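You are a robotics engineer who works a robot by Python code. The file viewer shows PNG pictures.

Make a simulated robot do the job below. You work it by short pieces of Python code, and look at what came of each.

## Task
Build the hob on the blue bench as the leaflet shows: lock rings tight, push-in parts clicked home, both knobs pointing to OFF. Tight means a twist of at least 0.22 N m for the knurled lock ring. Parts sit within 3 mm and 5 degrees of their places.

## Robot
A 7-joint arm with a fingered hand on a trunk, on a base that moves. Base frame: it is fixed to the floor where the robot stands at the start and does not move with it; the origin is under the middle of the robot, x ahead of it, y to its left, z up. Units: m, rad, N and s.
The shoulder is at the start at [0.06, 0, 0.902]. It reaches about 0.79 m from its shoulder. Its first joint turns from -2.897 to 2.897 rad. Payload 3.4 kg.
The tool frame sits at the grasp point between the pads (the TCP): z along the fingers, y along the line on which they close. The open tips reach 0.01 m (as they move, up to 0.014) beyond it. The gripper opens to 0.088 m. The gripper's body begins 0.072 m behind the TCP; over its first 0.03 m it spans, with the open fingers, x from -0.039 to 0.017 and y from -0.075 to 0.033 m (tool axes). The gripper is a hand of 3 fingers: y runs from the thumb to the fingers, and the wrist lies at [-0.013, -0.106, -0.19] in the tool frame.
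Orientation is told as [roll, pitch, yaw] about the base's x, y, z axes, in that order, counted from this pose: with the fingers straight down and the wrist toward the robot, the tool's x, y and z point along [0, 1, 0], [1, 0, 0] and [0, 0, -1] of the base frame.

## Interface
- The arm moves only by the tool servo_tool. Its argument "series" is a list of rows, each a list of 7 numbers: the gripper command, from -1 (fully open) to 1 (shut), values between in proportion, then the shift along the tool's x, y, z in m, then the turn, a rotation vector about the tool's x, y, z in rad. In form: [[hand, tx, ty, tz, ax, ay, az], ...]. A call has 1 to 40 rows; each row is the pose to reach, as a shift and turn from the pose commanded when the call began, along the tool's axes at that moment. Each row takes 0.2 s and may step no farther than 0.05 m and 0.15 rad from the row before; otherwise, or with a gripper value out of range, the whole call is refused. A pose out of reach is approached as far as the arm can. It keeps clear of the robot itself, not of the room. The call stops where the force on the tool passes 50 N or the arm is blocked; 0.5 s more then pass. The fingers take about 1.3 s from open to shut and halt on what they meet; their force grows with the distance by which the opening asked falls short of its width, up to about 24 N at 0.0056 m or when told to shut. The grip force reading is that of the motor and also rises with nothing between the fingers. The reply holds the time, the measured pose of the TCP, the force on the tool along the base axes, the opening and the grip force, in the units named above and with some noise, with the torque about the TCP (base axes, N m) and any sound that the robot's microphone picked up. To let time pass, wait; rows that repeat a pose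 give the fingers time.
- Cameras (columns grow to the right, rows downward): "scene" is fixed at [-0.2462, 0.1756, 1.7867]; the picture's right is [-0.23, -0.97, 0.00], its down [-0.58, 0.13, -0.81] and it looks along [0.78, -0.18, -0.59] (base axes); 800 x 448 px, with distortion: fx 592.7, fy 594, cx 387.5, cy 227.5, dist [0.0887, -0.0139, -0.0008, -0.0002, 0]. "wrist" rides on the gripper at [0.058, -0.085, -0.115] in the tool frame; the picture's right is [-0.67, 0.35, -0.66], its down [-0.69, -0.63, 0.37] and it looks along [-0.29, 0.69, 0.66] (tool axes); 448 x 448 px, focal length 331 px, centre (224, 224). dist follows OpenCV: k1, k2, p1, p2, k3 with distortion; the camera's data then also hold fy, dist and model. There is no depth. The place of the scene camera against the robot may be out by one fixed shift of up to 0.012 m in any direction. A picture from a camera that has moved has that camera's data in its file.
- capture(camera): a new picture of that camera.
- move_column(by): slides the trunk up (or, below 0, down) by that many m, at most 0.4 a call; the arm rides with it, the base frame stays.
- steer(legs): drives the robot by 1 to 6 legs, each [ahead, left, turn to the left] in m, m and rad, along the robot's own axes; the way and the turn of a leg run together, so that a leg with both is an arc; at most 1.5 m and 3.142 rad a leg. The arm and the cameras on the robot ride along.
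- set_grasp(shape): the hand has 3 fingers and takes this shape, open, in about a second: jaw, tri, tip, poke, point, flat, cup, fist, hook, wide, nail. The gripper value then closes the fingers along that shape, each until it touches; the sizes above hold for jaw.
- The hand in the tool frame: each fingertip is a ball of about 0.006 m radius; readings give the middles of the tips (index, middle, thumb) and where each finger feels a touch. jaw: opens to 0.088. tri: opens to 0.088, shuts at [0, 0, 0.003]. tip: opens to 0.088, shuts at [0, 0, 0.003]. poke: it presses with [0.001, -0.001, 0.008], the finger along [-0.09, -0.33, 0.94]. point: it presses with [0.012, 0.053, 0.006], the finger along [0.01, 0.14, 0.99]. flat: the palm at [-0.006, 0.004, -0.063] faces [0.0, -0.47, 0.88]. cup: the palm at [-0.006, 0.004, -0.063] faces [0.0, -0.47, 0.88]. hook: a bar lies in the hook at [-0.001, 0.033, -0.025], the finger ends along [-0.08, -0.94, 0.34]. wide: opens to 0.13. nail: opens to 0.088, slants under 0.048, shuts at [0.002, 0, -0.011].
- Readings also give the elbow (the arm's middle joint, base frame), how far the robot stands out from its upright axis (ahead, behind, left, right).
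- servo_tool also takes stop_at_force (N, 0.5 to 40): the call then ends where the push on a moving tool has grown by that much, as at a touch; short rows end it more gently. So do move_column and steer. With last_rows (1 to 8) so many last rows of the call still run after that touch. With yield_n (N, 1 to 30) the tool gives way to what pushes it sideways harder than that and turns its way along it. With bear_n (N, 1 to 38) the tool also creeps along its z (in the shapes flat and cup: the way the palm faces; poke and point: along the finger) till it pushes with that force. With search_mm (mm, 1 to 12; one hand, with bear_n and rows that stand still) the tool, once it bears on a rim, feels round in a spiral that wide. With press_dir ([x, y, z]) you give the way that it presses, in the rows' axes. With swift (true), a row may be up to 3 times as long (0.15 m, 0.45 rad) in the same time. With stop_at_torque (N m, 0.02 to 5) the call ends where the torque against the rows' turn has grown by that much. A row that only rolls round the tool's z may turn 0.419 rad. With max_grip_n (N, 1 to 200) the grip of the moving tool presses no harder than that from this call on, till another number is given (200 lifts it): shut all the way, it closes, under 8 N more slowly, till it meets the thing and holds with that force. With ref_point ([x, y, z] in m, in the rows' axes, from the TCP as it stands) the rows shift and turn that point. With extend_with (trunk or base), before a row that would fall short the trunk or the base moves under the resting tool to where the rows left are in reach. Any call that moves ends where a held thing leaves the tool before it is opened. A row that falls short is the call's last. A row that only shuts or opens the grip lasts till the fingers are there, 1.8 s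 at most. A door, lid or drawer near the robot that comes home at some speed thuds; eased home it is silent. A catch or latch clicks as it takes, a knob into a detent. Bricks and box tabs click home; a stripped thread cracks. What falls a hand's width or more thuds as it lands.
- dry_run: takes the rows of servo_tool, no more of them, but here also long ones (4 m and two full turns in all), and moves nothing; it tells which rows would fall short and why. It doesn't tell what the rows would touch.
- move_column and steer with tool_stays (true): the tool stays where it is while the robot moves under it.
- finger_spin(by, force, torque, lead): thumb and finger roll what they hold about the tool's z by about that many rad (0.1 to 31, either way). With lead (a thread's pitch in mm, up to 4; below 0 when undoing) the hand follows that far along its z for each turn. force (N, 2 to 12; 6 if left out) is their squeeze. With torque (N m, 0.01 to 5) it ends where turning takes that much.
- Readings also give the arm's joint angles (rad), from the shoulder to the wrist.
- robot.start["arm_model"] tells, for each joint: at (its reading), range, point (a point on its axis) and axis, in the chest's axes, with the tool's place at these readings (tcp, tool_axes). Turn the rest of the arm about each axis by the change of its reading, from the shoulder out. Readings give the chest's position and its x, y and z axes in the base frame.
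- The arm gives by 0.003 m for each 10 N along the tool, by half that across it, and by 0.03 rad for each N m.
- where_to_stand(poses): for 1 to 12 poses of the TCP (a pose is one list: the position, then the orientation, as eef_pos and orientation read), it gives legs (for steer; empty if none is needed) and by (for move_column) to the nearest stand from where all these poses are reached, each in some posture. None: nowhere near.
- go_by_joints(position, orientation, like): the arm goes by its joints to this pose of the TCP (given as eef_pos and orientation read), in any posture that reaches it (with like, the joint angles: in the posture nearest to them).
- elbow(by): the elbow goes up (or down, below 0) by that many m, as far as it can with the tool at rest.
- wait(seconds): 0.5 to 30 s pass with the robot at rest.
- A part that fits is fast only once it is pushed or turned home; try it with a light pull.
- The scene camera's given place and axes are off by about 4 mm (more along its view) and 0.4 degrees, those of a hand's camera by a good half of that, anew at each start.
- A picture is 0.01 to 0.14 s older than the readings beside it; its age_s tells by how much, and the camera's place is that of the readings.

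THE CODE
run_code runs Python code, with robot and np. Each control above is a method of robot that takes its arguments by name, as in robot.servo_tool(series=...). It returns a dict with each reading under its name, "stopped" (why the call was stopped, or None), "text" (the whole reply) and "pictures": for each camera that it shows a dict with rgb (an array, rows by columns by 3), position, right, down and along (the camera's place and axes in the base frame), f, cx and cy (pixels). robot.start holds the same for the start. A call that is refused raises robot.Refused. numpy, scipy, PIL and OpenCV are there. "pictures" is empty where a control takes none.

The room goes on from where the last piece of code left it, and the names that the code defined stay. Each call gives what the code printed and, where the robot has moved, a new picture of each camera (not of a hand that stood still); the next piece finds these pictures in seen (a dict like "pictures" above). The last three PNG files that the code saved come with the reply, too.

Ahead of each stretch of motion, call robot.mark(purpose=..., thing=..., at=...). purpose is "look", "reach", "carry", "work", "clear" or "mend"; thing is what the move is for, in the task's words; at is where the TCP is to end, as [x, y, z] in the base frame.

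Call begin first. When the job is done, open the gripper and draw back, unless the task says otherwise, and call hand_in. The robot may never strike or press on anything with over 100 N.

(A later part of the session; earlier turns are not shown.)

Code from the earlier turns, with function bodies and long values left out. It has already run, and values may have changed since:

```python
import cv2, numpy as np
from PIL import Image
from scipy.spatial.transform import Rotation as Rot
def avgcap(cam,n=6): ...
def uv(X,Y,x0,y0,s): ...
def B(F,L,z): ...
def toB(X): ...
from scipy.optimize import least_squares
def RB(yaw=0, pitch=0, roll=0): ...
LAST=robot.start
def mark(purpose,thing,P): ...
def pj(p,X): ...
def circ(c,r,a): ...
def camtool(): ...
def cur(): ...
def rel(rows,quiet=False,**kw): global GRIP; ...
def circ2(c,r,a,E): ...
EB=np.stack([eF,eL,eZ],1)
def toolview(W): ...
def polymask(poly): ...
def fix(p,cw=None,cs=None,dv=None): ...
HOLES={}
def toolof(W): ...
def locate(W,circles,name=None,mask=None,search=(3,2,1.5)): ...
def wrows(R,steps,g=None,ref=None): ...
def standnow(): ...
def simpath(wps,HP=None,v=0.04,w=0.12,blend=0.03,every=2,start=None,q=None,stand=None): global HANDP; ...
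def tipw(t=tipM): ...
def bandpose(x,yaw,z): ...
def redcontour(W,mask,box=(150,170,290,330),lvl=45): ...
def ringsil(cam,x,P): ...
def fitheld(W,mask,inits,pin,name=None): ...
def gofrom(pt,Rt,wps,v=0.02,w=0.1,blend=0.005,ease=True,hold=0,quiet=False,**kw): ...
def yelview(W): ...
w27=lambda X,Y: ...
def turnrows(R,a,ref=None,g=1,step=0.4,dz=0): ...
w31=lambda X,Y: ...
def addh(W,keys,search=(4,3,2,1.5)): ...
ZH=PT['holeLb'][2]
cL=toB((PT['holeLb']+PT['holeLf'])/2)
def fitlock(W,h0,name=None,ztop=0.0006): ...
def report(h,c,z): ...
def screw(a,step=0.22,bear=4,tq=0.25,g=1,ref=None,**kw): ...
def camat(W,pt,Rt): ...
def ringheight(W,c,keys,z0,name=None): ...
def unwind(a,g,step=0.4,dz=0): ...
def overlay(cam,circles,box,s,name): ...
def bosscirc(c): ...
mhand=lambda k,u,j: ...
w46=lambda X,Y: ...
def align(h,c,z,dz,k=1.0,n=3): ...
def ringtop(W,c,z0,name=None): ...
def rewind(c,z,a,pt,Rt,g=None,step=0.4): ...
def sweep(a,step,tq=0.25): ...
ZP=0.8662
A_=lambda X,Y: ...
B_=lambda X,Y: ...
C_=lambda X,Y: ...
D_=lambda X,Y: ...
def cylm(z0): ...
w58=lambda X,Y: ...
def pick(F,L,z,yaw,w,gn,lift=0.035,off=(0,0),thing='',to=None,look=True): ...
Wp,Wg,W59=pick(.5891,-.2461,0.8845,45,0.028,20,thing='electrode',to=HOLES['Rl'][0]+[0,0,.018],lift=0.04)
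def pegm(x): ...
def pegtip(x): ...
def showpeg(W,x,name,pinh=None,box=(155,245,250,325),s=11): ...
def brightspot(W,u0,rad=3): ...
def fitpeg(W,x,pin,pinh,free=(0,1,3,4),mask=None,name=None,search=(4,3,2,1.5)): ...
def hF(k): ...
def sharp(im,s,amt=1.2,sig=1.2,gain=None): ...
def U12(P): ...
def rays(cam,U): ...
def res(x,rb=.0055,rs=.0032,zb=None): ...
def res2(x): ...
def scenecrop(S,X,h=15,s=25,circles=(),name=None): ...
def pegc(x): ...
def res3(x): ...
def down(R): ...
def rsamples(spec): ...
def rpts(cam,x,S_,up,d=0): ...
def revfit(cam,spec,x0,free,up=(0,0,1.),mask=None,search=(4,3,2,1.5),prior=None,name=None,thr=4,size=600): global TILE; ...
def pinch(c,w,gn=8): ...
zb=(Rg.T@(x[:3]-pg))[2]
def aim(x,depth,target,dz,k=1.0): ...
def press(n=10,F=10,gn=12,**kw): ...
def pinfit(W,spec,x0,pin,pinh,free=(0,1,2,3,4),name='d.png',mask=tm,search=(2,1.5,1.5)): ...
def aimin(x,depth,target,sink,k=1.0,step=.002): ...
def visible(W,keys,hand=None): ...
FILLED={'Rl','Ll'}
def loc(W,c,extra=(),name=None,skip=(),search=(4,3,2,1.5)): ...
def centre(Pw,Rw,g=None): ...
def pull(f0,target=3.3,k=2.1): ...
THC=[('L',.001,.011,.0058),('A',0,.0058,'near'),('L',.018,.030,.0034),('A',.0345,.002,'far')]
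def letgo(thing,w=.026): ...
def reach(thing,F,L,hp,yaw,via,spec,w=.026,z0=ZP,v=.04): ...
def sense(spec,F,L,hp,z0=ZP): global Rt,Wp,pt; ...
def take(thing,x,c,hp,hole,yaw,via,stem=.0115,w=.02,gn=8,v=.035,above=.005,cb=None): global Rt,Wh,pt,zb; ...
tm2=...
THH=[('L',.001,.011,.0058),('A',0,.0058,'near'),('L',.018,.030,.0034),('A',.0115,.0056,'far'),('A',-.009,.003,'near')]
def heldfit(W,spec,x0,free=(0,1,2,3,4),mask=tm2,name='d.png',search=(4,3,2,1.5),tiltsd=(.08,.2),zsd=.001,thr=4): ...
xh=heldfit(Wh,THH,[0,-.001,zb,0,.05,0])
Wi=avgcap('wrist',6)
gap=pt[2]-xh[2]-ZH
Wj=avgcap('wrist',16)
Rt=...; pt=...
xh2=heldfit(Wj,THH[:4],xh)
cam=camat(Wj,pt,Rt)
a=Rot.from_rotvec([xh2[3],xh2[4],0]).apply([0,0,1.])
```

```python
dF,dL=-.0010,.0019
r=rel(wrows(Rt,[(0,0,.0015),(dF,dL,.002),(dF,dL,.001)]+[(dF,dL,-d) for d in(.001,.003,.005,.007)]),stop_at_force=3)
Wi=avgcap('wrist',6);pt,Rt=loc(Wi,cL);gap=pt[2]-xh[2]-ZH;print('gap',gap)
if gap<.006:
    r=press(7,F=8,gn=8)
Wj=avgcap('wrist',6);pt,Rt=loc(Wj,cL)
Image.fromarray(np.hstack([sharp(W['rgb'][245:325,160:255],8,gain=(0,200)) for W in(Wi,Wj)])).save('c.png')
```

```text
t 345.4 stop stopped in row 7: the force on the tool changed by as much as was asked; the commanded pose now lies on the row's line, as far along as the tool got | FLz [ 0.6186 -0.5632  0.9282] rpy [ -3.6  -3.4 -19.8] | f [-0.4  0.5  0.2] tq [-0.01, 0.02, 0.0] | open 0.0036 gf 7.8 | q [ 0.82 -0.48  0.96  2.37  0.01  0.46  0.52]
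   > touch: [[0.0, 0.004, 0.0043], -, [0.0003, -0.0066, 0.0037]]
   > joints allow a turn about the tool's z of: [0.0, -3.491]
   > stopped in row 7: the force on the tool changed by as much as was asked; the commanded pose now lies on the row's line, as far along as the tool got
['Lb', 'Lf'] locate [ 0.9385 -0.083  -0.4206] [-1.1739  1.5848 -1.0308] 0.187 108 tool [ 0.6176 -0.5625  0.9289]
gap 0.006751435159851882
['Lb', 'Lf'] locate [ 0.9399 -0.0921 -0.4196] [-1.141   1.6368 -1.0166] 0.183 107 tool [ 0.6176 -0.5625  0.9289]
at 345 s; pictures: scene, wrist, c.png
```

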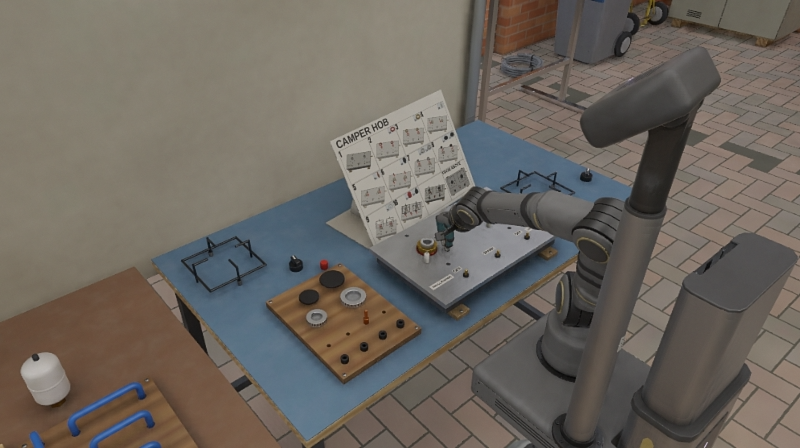

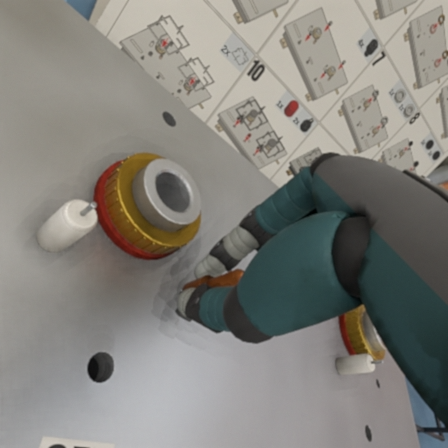

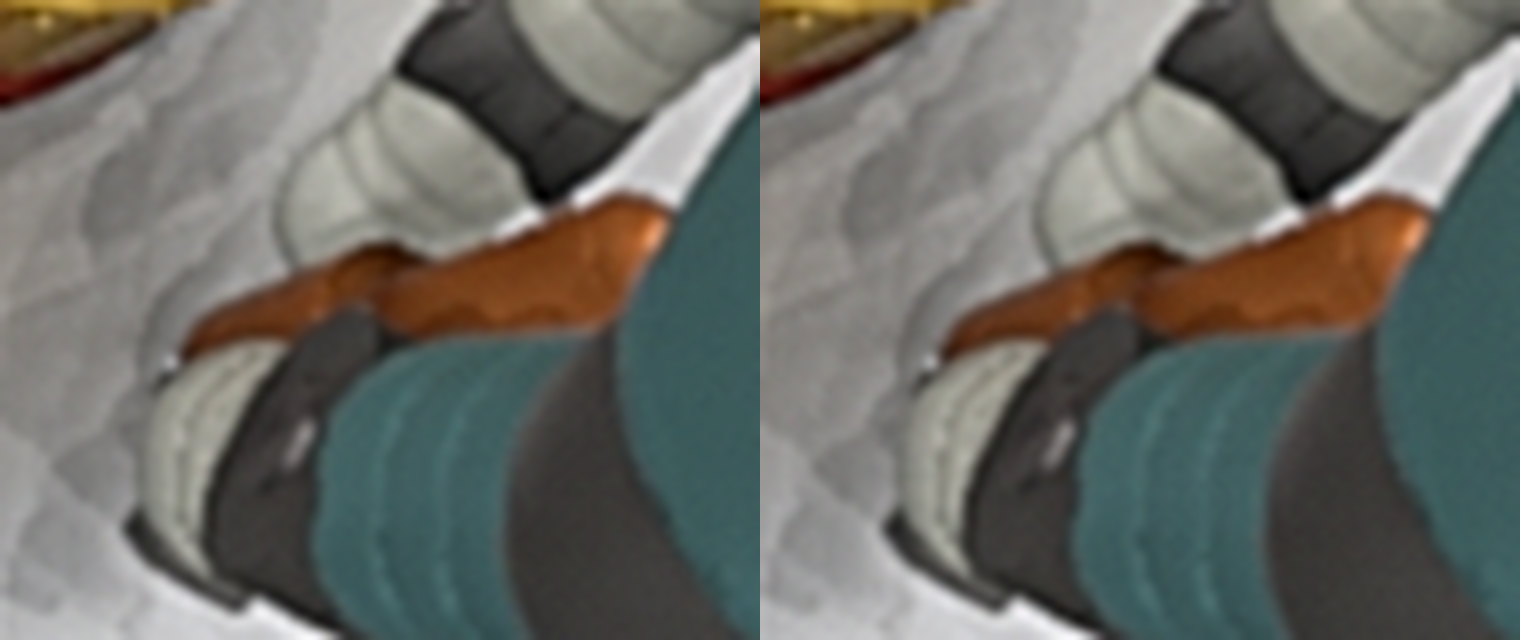

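```python
def pull(f0,target=3.6,k=1.8):
    d=(f0+target)/k/1000;R_=camtool()[1]
    return rel(wrows(R_,[(0,0,d*t) for t in (.45,.8,1,1,1)]))
r=press(8,F=8,gn=8)
Wi=avgcap('wrist',6)
if 'snap' in str(r.get('heard')) and np.hypot(*r['force'][:2])<3.5: r=pull(r['force'][2])
Wj=avgcap('wrist',6);pt,Rt=loc(Wj,cL)
Image.fromarray(np.hstack([sharp(W['rgb'][245:325,160:255],8,gain=(0,200)) for W in(Wi,Wj)])).save('c.png')
```

```text
t 347.4 stop None | FLz [ 0.6179 -0.5609  0.9268] rpy [ -3.6  -3.7 -19.6] | f [0.2 0.6 7.7] tq [0.0, 0.06, 0.04] | open 0.0036 gf 8.4 | q [ 0.83 -0.48  0.98  2.37  0.    0.44  0.53]
   > mean force: [-0.06, 0.38, 5.81]
   > touch: [[-0.0005, 0.003, 0.004], -, [0.0002, -0.0069, 0.0034]]
   > joints allow a turn about the tool's z of: [0.0, -3.491]
['Lb', 'Lf'] locate [ 0.7144 -0.1987 -0.6371] [-0.9877  1.5308  0.1125] 0.187 107 tool [ 0.6176 -0.5621  0.9263]
at 347 s; pictures: scene, wrist, c.png
```

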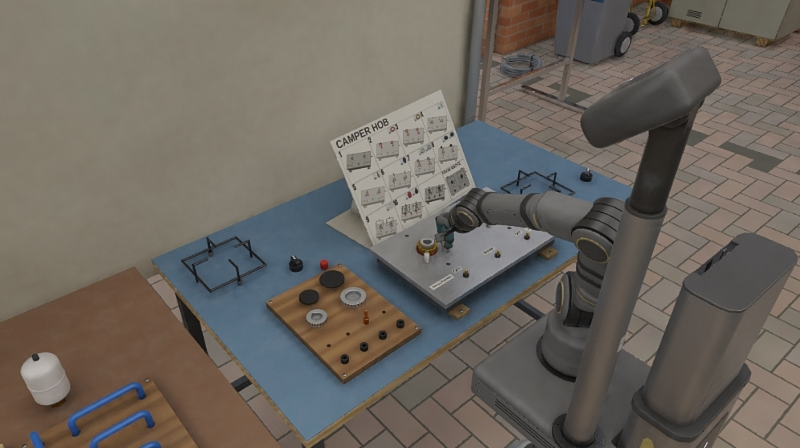

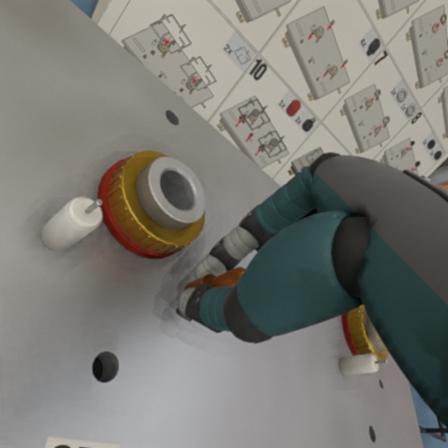

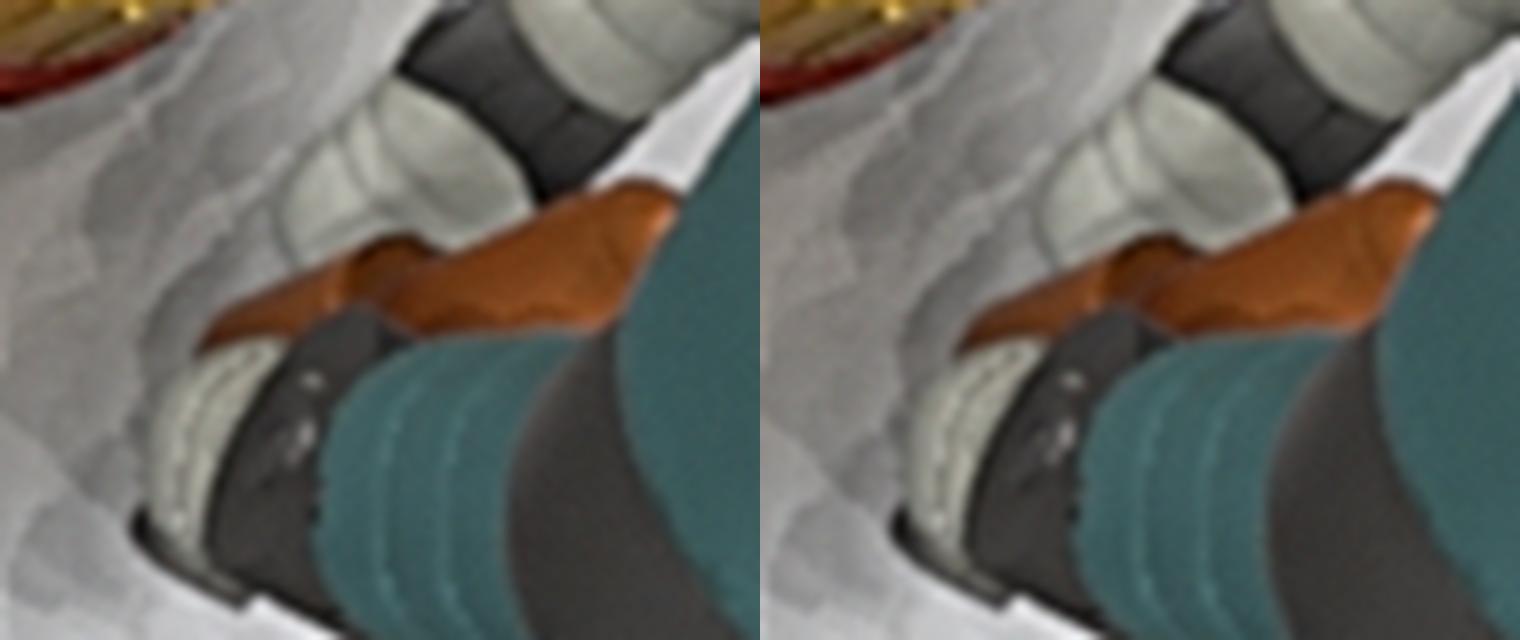

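```python
Wj=avgcap('wrist',16);S=avgcap('scene',24);pt,Rt=loc(Wj,cL);cam=camat(Wj,pt,Rt);H=HOLES['Lr'][0]
def inhole(x):
    a=Rot.from_rotvec([x[3],x[4],0]).apply([0,0,1.]);c=x[:3]-a*(x[2]-ZH+.002)/a[2]
    return (c-H)[:2]/.0002
TH2=[('L',.001,.011,.0058),('A',0,.0058,'near'),('L',.018,.030,.0034),('A',.0115,.0056,'far'),('A',.0345,.002,'far'),('A',.0305,.0034,'near')]
for g in(.002,.006):
    x,e,n=revfit(cam,TH2,np.r_[H+[0,0,g],0,0,0],range(5),mask=tm2,prior=inhole,name='d.png',size=800,search=(5,3,2,1.5))
    a=Rot.from_rotvec([x[3],x[4],0]).apply([0,0,1.]);print((toB(x[:3]-H))*1000,'axis',toB(a),e,n,'base in tool',Rt.T@(x[:3]-pt)*1000)
E=Rot.from_rotvec([x[3],x[4],0]).as_matrix()
scenecrop(S,H+[0,0,.015],circles=[(x[:3],.0058,E),(x[:3]+a*.012,.0058,E),(x[:3]+a*.03,.0034,E),(H,.00355,EB),(HOLES['Lf'][0],.005,EB)],name='s.png',h=22,s=17)
```

```text
['Lb', 'Lf'] locate [ 0.7091 -0.1951 -0.6454] [-0.9915  1.4573  0.126 ] 0.199 107 tool [ 0.6176 -0.5621  0.9263]
[-0.9945  1.9435  8.8365] axis [-0.0888  0.1767  0.9802] 0.23 30 base in tool [-1.2673 -1.7342  7.2189]
[ 0.8152 -0.5833  3.447 ] axis [ 0.1434 -0.1094  0.9836] 0.18 29 base in tool [-2.6904  0.4595 12.8642]
at 347 s; pictures: d.png, s.png
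```

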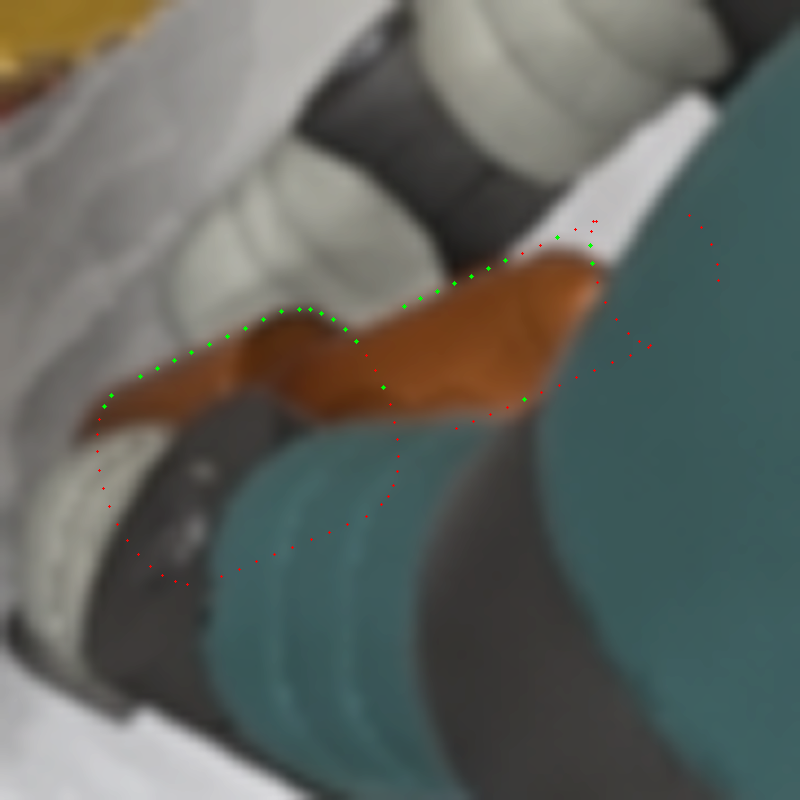

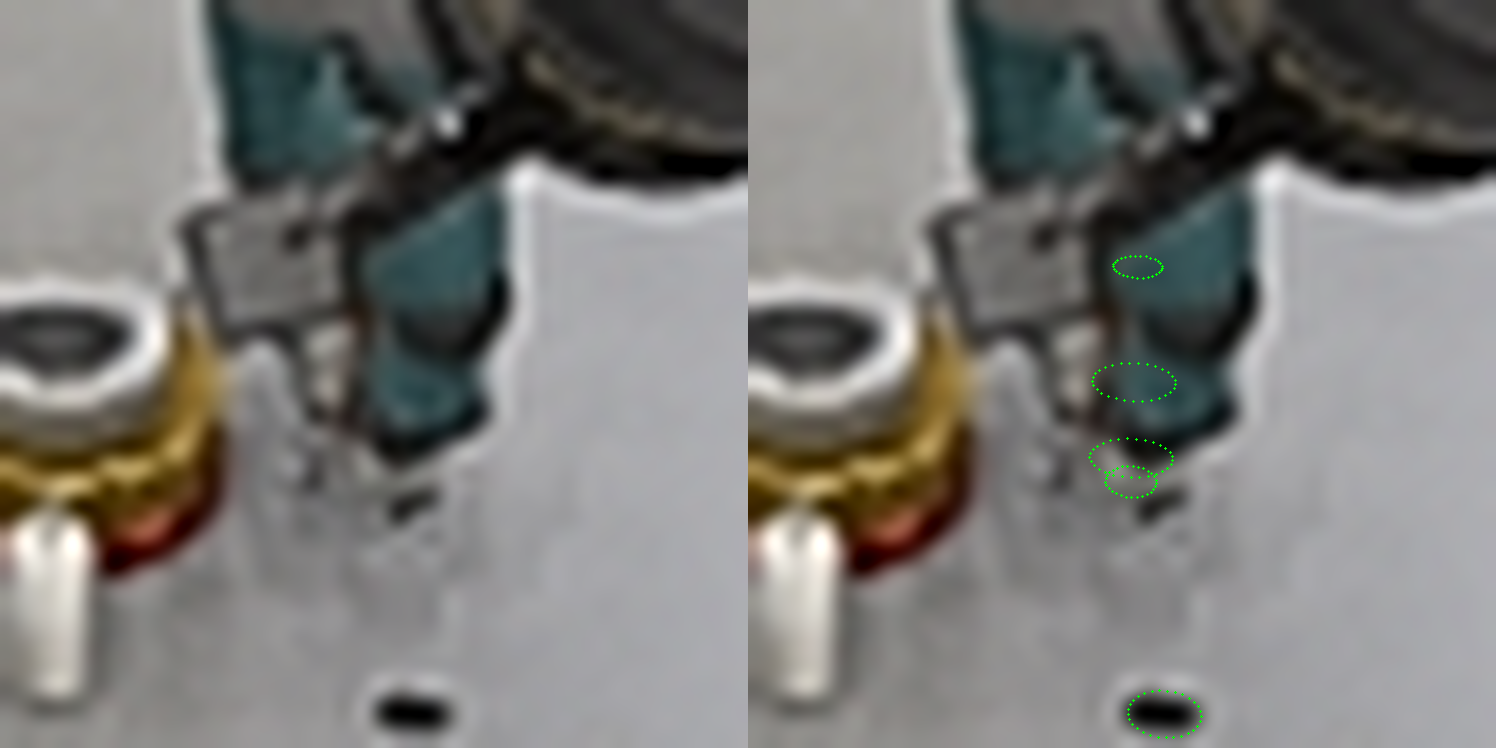

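```python
im=sharp(Wj['rgb'][260:305,175:250],20,amt=.5,gain=(0,200))
Image.fromarray(im).save('c.png')
im=sharp(Wp['rgb'][260:305,175:250],20,amt=.5,gain=(0,200))
Image.fromarray(im).save('d.png')
print(LAST['fingertips'],LAST['touch'])
```

```text
[[0.0005, 0.0068, 0.0042], [-0.0077, -0.0016, -0.049], [-0.0004, -0.0109, 0.0033]] [[-0.0005, 0.003, 0.004], None, [0.0002, -0.0069, 0.0034]]
at 347 s; pictures: c.png, d.png
```

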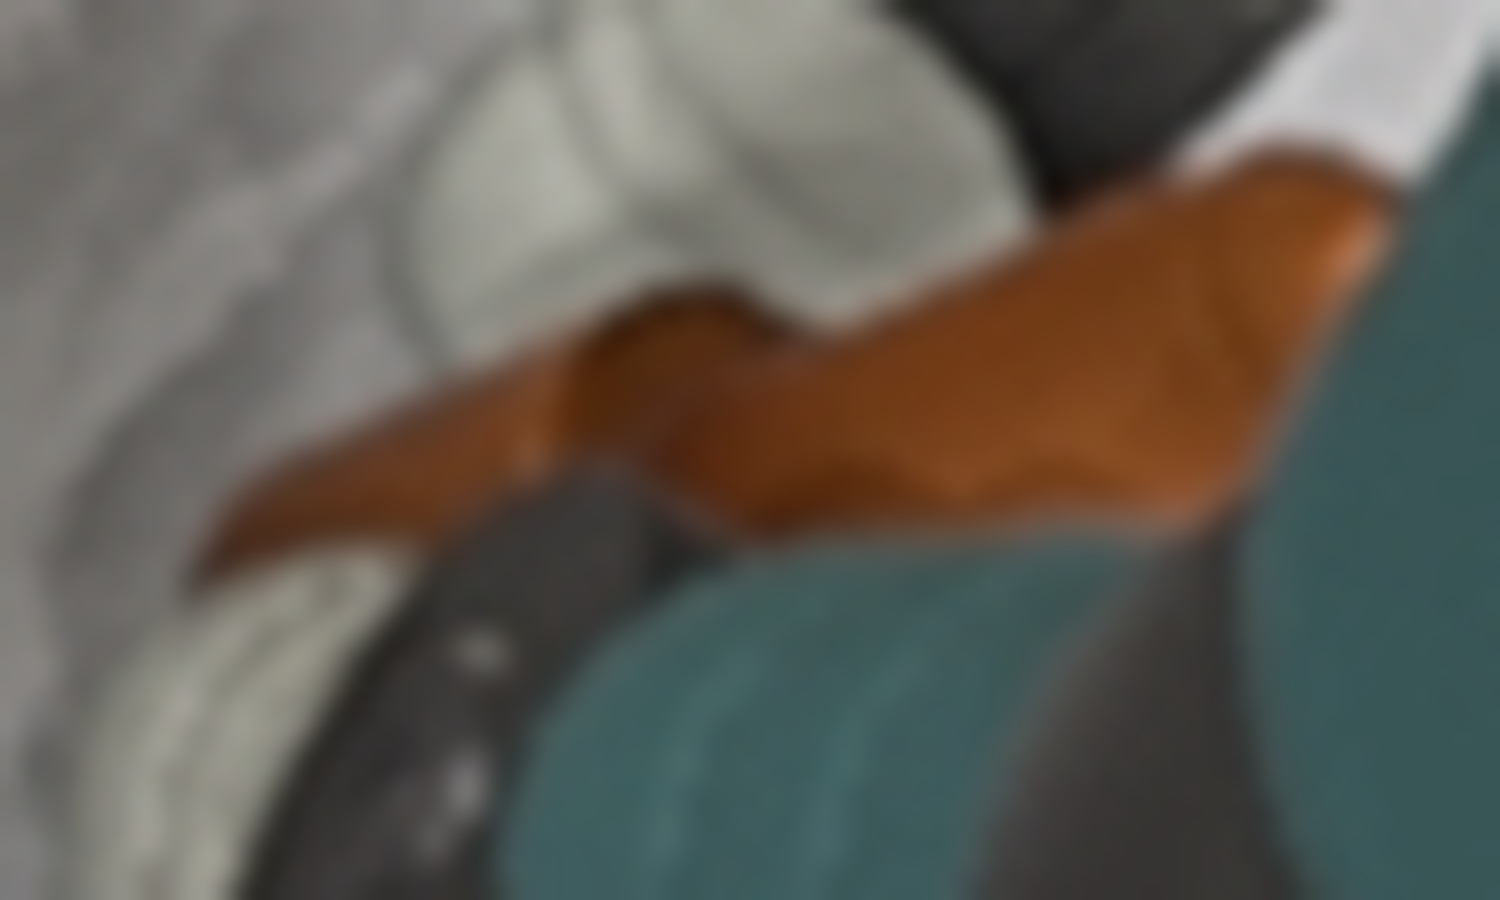

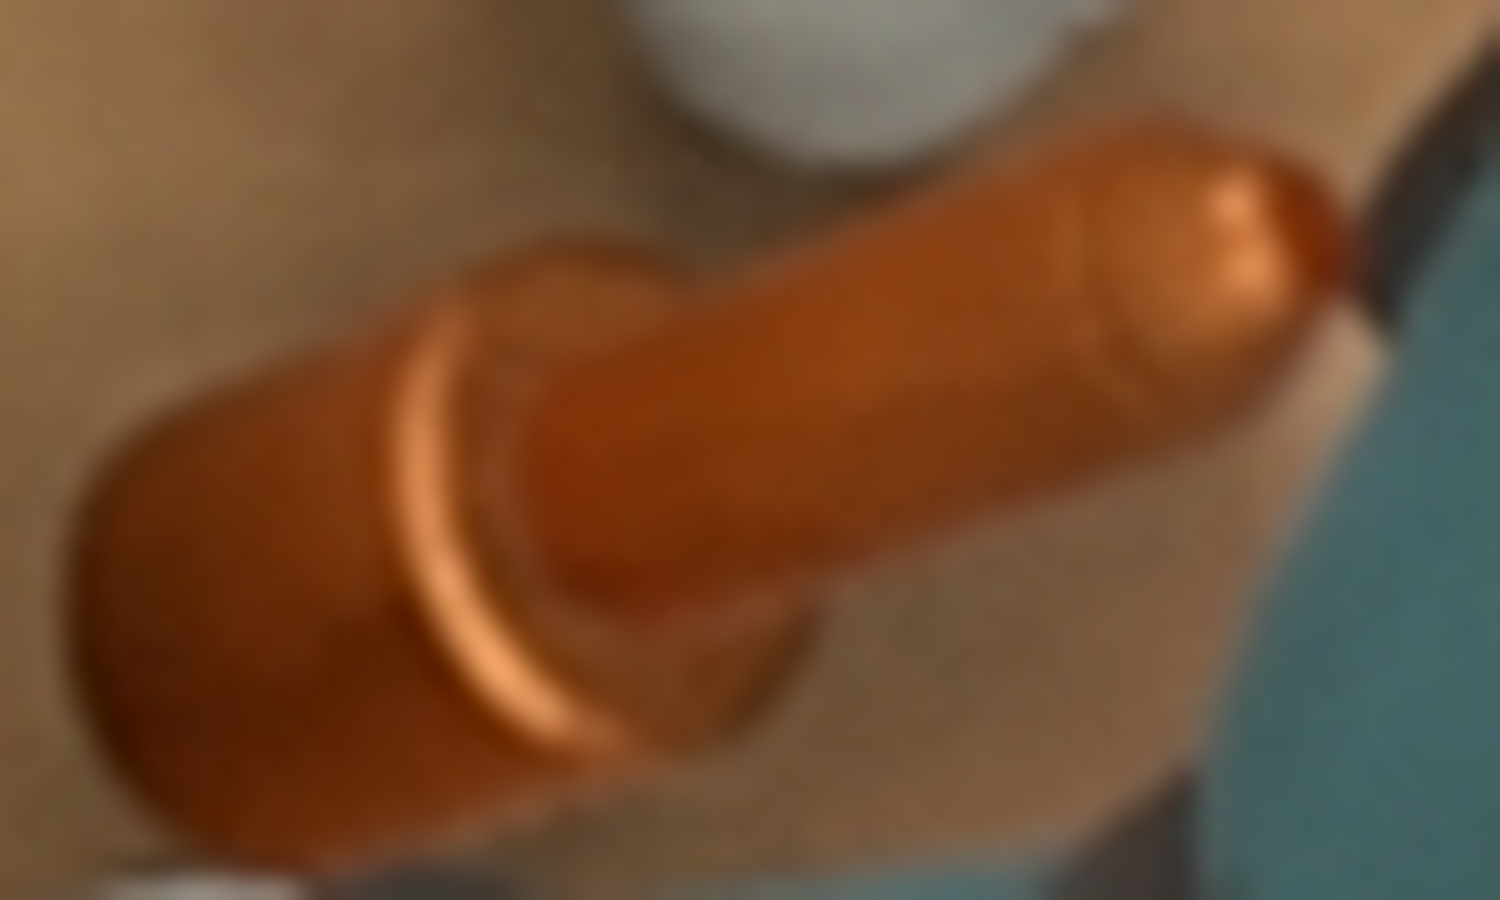

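```python
pp,Rp=toolof(Wp);camP=fix(Wp);xp_,_,_=revfit(Wp,THC,np.r_[B(.5902,-.3454,ZP),0,0,0],(0,1),mask=mhand)
def apex(cam,b,a,z,r_):
    E=Rot.align_vectors([a],[[0,0,1.]])[0].as_matrix();U=pj(cam,circ2(b+a*z,r_,np.linspace(0,6.283,3000),E));return U[np.argmin(U[:,1])]
U20=lambda x,y:np.array(uv(x,y,175,260,20))
up=np.array([0,0,1.])
s1=least_squares(lambda q:apex(camP,xp_[:3],up,q[0],q[1])-U20(580,235),[.0117,.0056],diff_step=.02).x
s2=least_squares(lambda q:apex(camP,xp_[:3],up,q[0],q[1])-U20(1160,112),[.030,.0034],diff_step=.02).x
print(s1,s2)
def f(q):
    a=np.array([q[3],q[4],1]);a/=np.linalg.norm(a);b=H+q[:3]
    c=b-a*(b[2]-ZH+.002)/a[2];pc=Rt.T@(b+a*.0075-pt)
    return np.r_[(apex(cam,b,a,*s1)-U20(700,285))/.4,(apex(cam,b,a,*s2)-U20(1290,145))/.4,(c-H)[:2]/.0003,(pc[1]+.002)/.0007]
s=least_squares(f,[0.0003,.0003,.006,.02,.02],diff_step=.05,x_scale=[.001]*3+[.02,.02]);q=s.x;print(toB(q[:3])*1000,'axis',np.degrees(toB([q[3],q[4],0])),s.fun.round(1),'base in tool',Rt.T@(H+q[:3]-pt)*1000)
print('hand axis',np.degrees(toB(-Rt[:,2])))
```

```text
[0.0134 0.0058] [0.0321 0.0032]
[-0.3114  0.7903  4.8924] axis [-1.2624  5.4305  0.    ] [ 0.5 -0.1 -0.4  0.2 -0.7  0.2  1.6] base in tool [-1.873  -0.9648 11.2678]
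hand axis [-2.3399  4.6239 57.0609]
at 347 s; pictures: none, as the robot has not moved
```

```python
rv=np.radians([4.8,1.6,0]);ref=H+[0,0,-.002]-pt
r=rel(wrows(Rt,[(0,0,.001*min(1,t*2),rv*t) for t in(.35,.7,1,1,1,1,1,1,1,1)],ref=ref),bear_n=8,press_dir=down(Rt))
Wi=avgcap('wrist',6);pt,Rt=loc(Wi,cL)
if 'snap' in str(r.get('heard')) and np.hypot(*r['force'][:2])<3.5: r=pull(r['force'][2])
Wj=avgcap('wrist',6);pt,Rt=loc(Wj,cL)
Image.fromarray(np.hstack([sharp(W['rgb'][245:325,160:255],8,gain=(0,200)) for W in(Wi,Wj)])).save('c.png')
```

```text
t 349.6 stop None | FLz [ 0.6191 -0.5634  0.9254] rpy [  0.5  -0.6 -19.8] | f [-0.4  0.8  7.6] tq [0.01, 0.01, -0.02] | open 0.0036 gf 7.5 | q [ 0.77 -0.41  0.86  2.36  0.05  0.46  0.46]
   > mean force: [-0.25, 0.39, 7.37]
   > touch: [[0.0004, 0.0038, 0.0037], -, [-0.0005, -0.0069, 0.0023]]
   > joints allow a turn about the tool's z of: [2.967, -4.014]
['Lb', 'Lf', 'Rf'] locate [ 0.2335 -0.5613  1.1867] [-0.4252  3.8943 -0.6937] 0.115 144 tool [ 0.6185 -0.5638  0.9255]
['Lb', 'Lf', 'Rf'] locate [ 0.2328 -0.5597  1.1904] [-0.4137  3.8795 -0.7136] 0.183 144 tool [ 0.6185 -0.5638  0.9255]
at 350 s; pictures: scene, wrist, c.png
```

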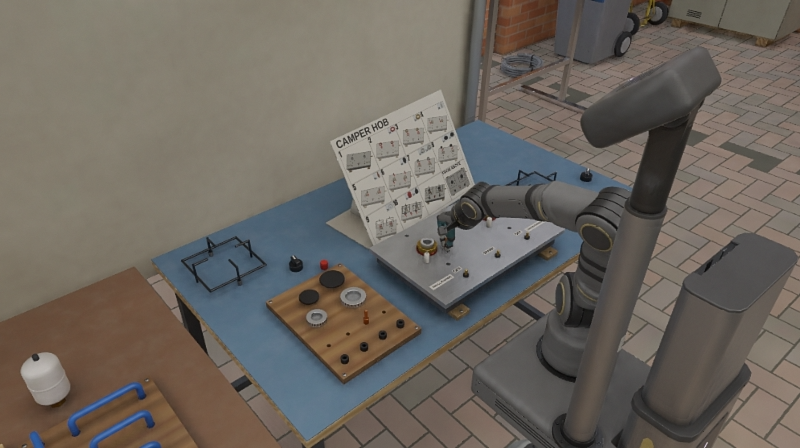

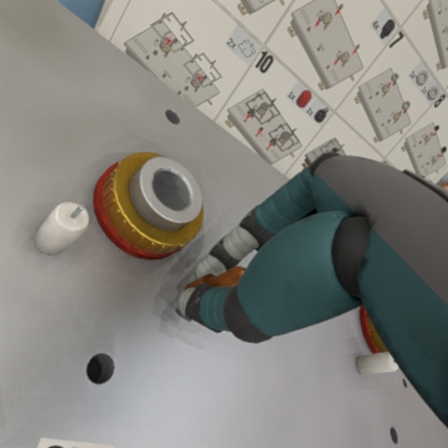

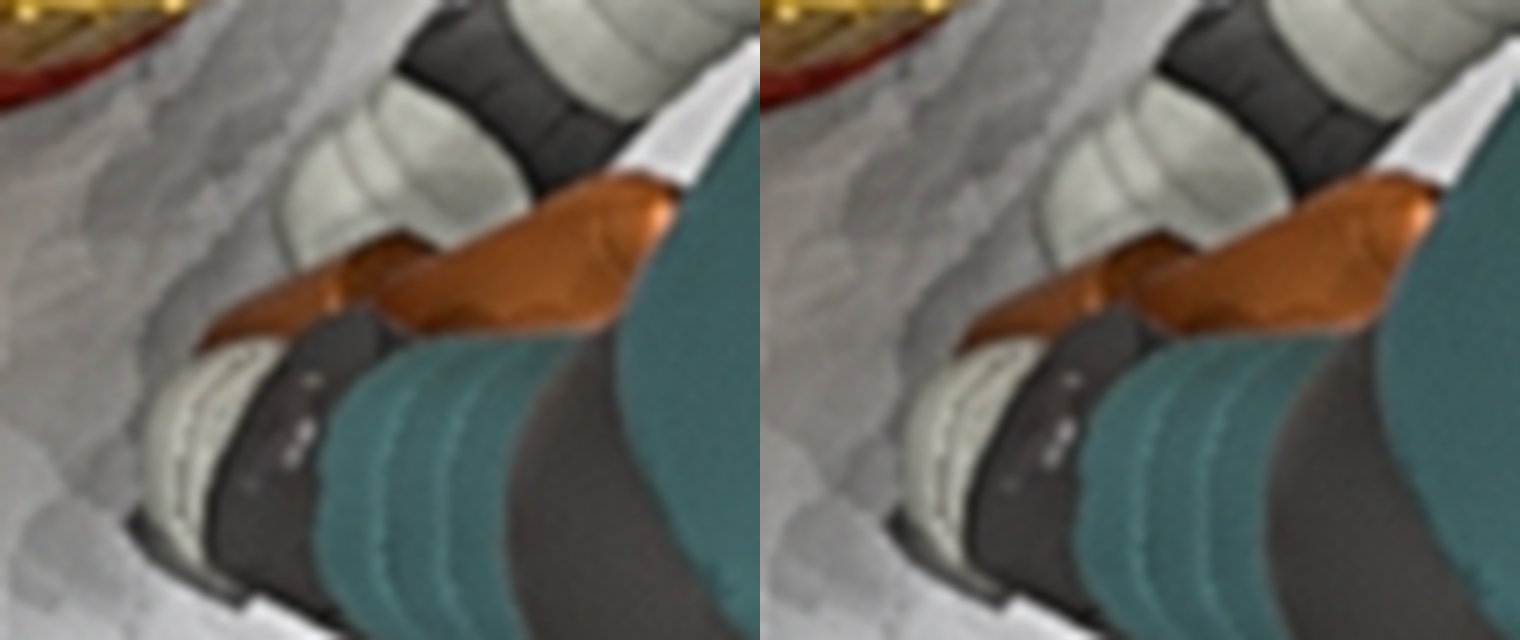

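```python
Wj=avgcap('wrist',24);S=avgcap('scene',24);cam=camat(Wj,pt,Rt)
im=sharp(Wj['rgb'][260:305,175:250],20,amt=.5,gain=(0,200))
f20=lambda u:(int((u[0]-175+.5)*20),int((u[1]-260+.5)*20))
for g,col in((0,(0,255,0)),(.005,(0,0,255))):
    for z,r_ in((0,.0058),s1,s2):
        for u in pj(cam,circ(H+[0,0,g+z],r_,np.linspace(0,6.28,80))): cv2.circle(im,f20(u),2,col,-1)
Image.fromarray(im).save('c.png')
scenecrop(S,H+[0,0,.015],circles=[(H+[0,0,.005],.0058,EB),(H+[0,0,.018],.0058,EB),(H+[0,0,.037],.0034,EB),(H,.00355,EB)],name='s.png',h=22,s=17)
```

```text
at 350 s; pictures: c.png, s.png
```

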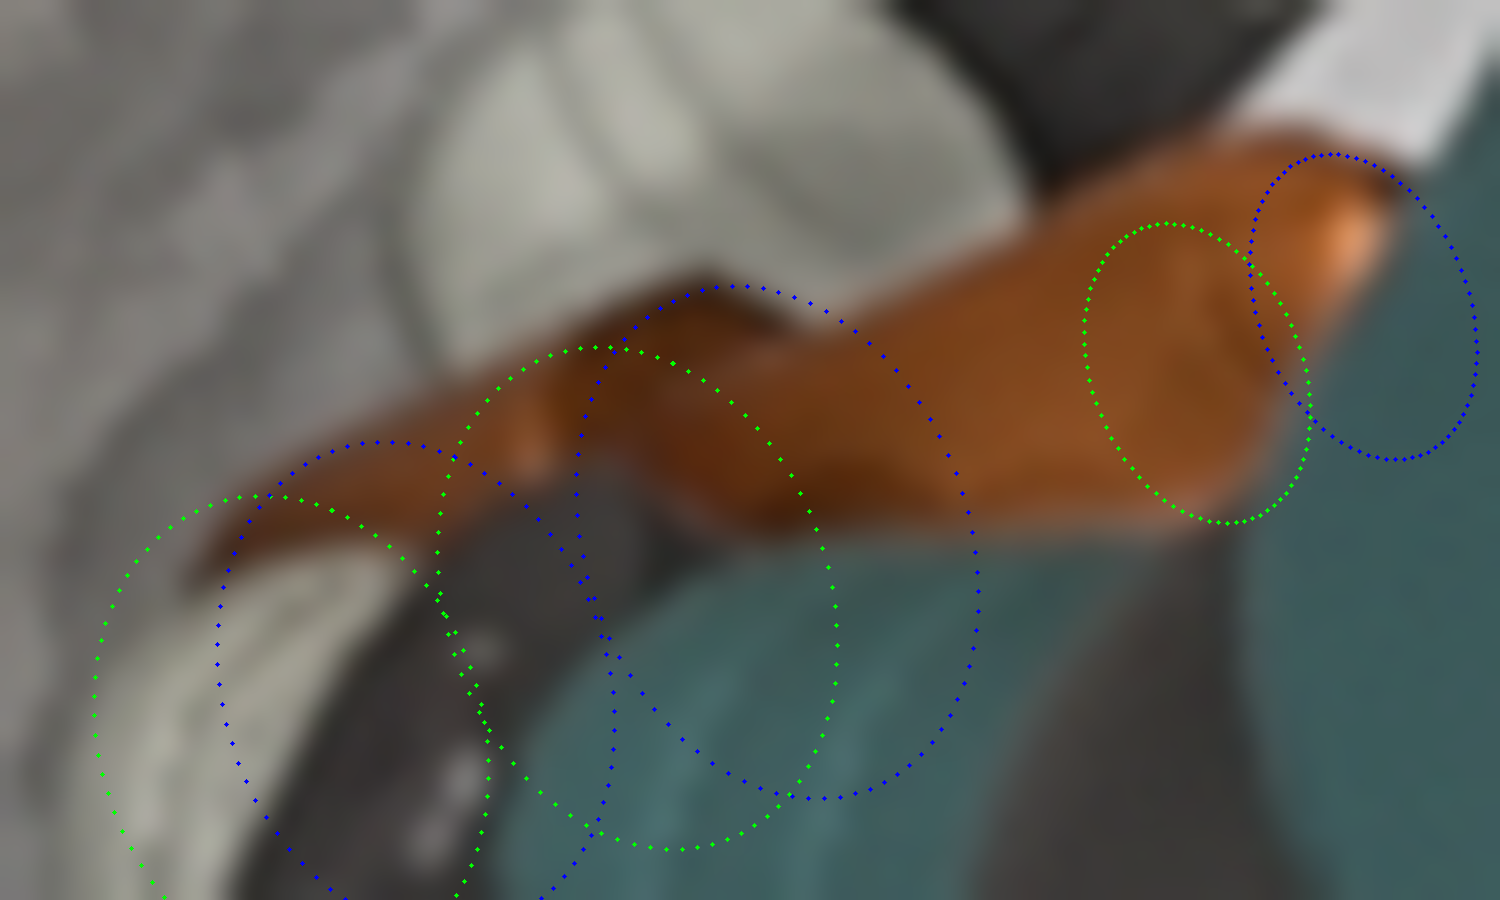

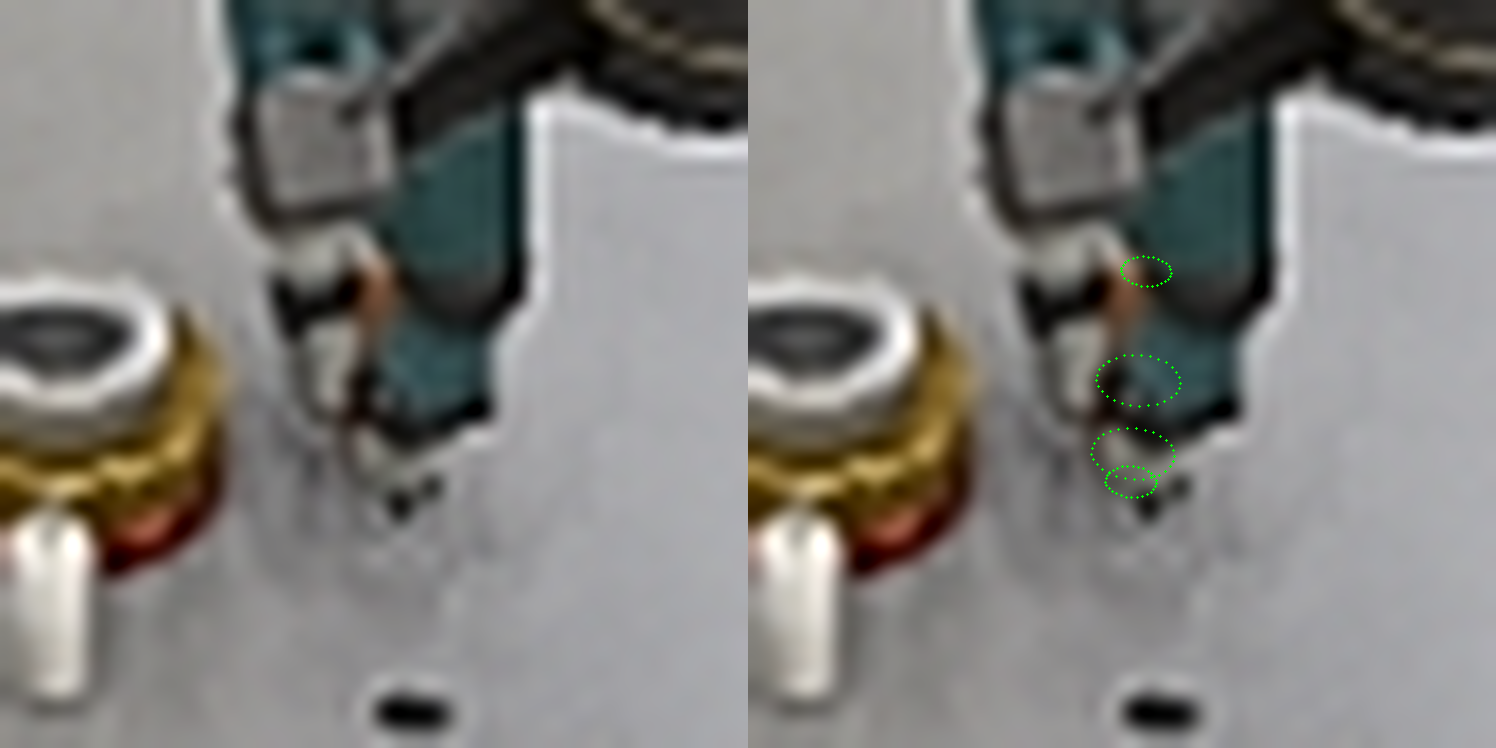

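```python
rv=np.radians([1.2,-1.7,0]);ref=H+[0,0,-.003]-pt
r=rel(wrows(Rt,[(-.0005*t,-.0004*t,0,rv*t) for t in(.5,1,1,1,1,1,1,1)],ref=ref),bear_n=13,press_dir=down(Rt),max_grip_n=11)
Wi=avgcap('wrist',6);pt,Rt=loc(Wi,cL)
Image.fromarray(np.hstack([sharp(W['rgb'][245:325,160:255],8,gain=(0,200)) for W in(Wj,Wi)])).save('c.png')
```

```text
t 351.5 stop None | FLz [ 0.6189 -0.5658  0.9214] rpy [  2.1  -2.2 -19.8] | f [-0.5  1.2 11.9] tq [0.0, 0.0, 0.03] | open 0.0065 gf 10.7 | q [ 0.74 -0.42  0.84  2.4   0.07  0.39  0.45]
   > mean force: [-0.66, 1.04, 9.51]
   > touch: [[0.0, 0.0048, 0.0033], -, [0.001, -0.0055, 0.0025]]
   > joints allow a turn about the tool's z of: [3.142, -4.189]
   > heard: snap
['Lb', 'Lf', 'Rf'] locate [ 0.731  -0.9289 -0.4082] [-0.7134  4.1443  0.6681] 0.198 144 tool [ 0.6178 -0.5644  0.9202]
at 352 s; pictures: scene, wrist, c.png
```

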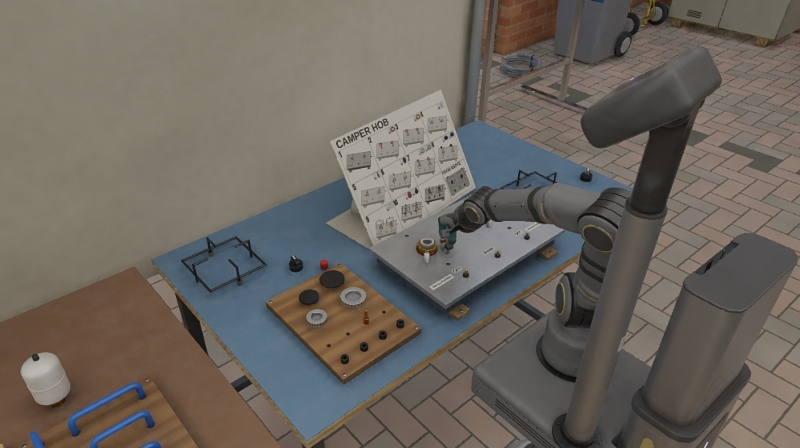

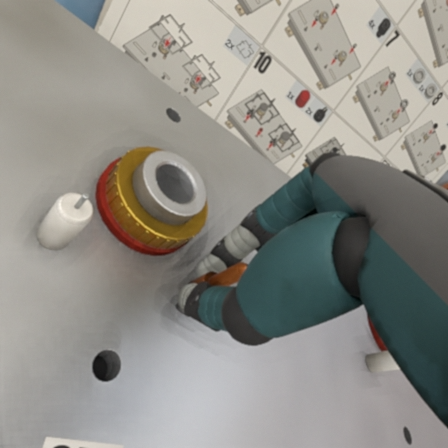

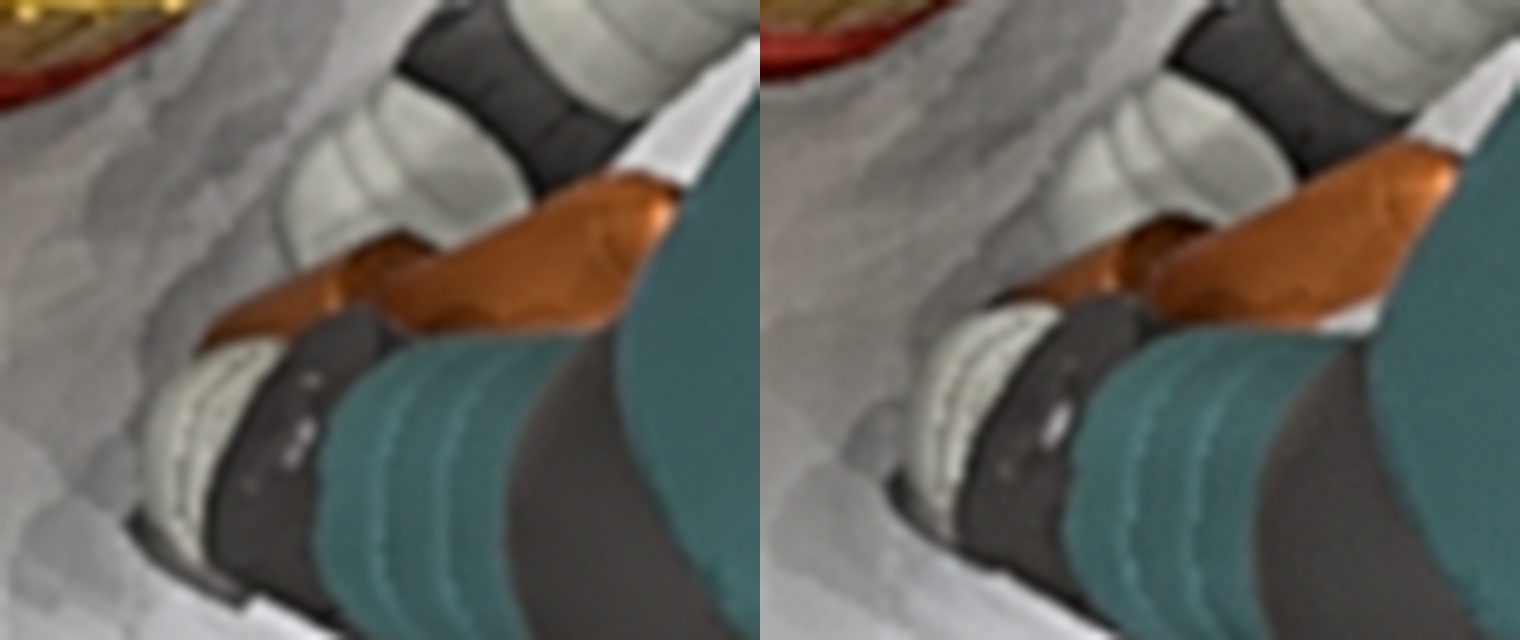

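```python
def pull(f0,target=3.6,k=1.95,gn=8):
    d=(f0+target)/k/1000;R_=camtool()[1]
    r=rel(wrows(R_,[(0,0,d*t) for t in (.45,.8,1,1,1)]),max_grip_n=gn)
    f=r['mean force'][2]
    if f>-2.6 and 'heard' not in r and r['stopped'] is None:
        d=(f+target)/2.0/1000;r=rel(wrows(R_,[(0,0,d*t) for t in (.6,1,1,1)]))
    return r
r=pull(11.9)
```

```text
t 352.9 stop None | FLz [ 0.6185 -0.5647  0.9227] rpy [  1.9  -1.9 -19.9] | f [ 1.5  1.7 -1.6] tq [0.01, -0.01, -0.02] | open 0.0051 gf 8.5 | q [ 0.73 -0.42  0.83  2.4   0.08  0.41  0.44]
   > mean force: [0.48, 2.2, -0.87]
   > touch: [[-0.0005, 0.0047, 0.0048], -, [-0.0003, -0.0056, 0.002]]
   > joints allow a turn about the tool's z of: [3.142, -3.316]
t 353.8 stop None | FLz [ 0.6174 -0.5655  0.924 ] rpy [  1.9  -1.8 -19.9] | f [ 1.9  1.  -1.4] tq [0.05, 0.0, -0.01] | open 0.0043 gf 7.8 | q [ 0.73 -0.42  0.82  2.4   0.08  0.41  0.44]
   > mean force: [1.02, 2.67, -1.98]
   > touch: [[0.0, 0.005, 0.0048], -, [0.0004, -0.0068, 0.0035]]
   > joints allow a turn about the tool's z of: [3.142, -3.316]
at 354 s; pictures: scene, wrist
```

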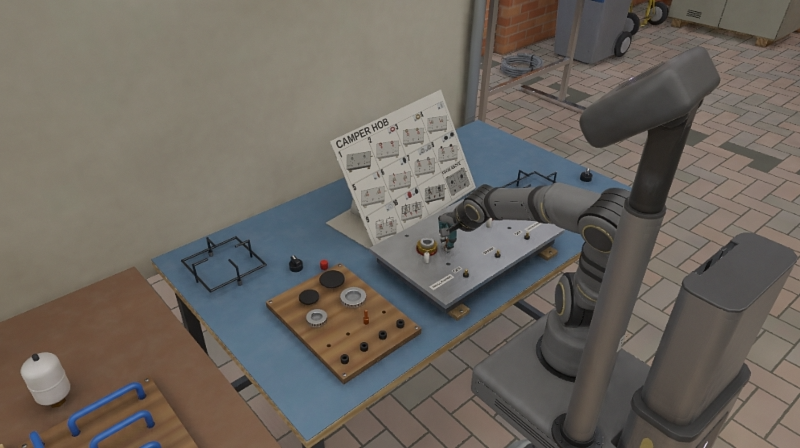

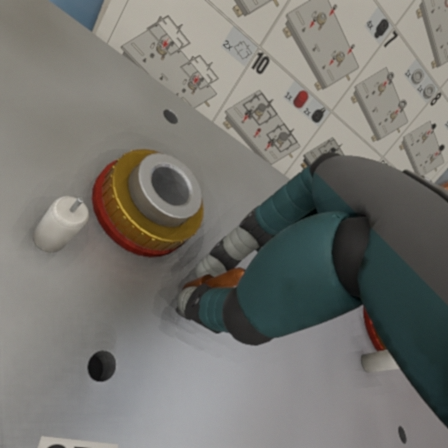

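```python
r=rel([[1,-.0006*t,0,-.0014*t,0,0,0] for t in (.6,1,1,1)])
```

```text
t 354.7 stop None | FLz [ 0.6172 -0.5658  0.9245] rpy [  1.9  -1.8 -19.8] | f [ 0.3  1.5 -2.9] tq [-0.01, -0.02, 0.01] | open 0.0041 gf 7.3 | q [ 0.73 -0.42  0.82  2.4   0.08  0.42  0.44]
   > mean force: [1.06, 2.56, -3.42]
   > touch: [[-0.0002, 0.0059, 0.0035], -, [0.0001, -0.0076, 0.0033]]
   > joints allow a turn about the tool's z of: [3.142, -3.316]
at 355 s; pictures: scene, wrist
```

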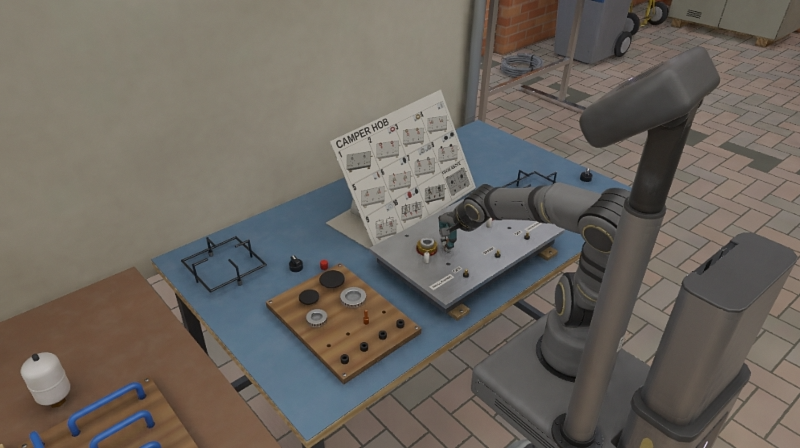

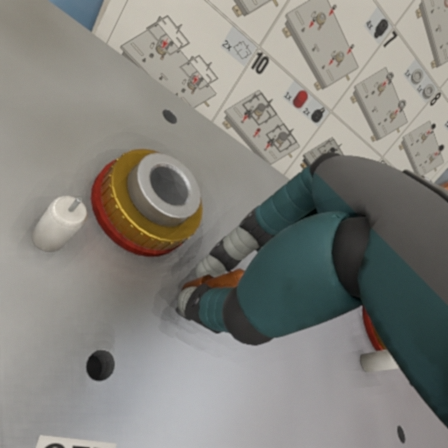

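```python
FILLED|={'Lr'}
THC=[('L',.001,.012,.0058),('A',0,.0058,'near'),('L',.019,.031,.0033),('A',.013,.0057,'far')]
letgo('thermocouple');p,Rn=camtool()
x,c=reach('thermocouple',.5898,-.2963,.0095,35,[(p+[0,0,.05],RB(-20)),(B(.60,-.50,.985),RB(-5)),(B(.595,-.38,.975),RB(22))],THC)
```

```text
t 360.1 stop None | FLz [ 0.5914 -0.2965  0.8812] rpy [ 0.3 -0.2 34.7] | f [-0.  -0.9 -0.1] tq [0.01, -0.05, 0.0] | open 0.0262 gf 0.1 | q [ 0.08  0.21  0.88  2.1  -0.76  0.34  0.78]
   > joints allow a turn about the tool's z of: [2.793, -2.793]
part [ 0.5911 -0.2956  0.8662] 0.12 46 pinch point in tool [ 2.36 -0.24  5.89]
at 360 s; pictures: scene, wrist, c.png
```

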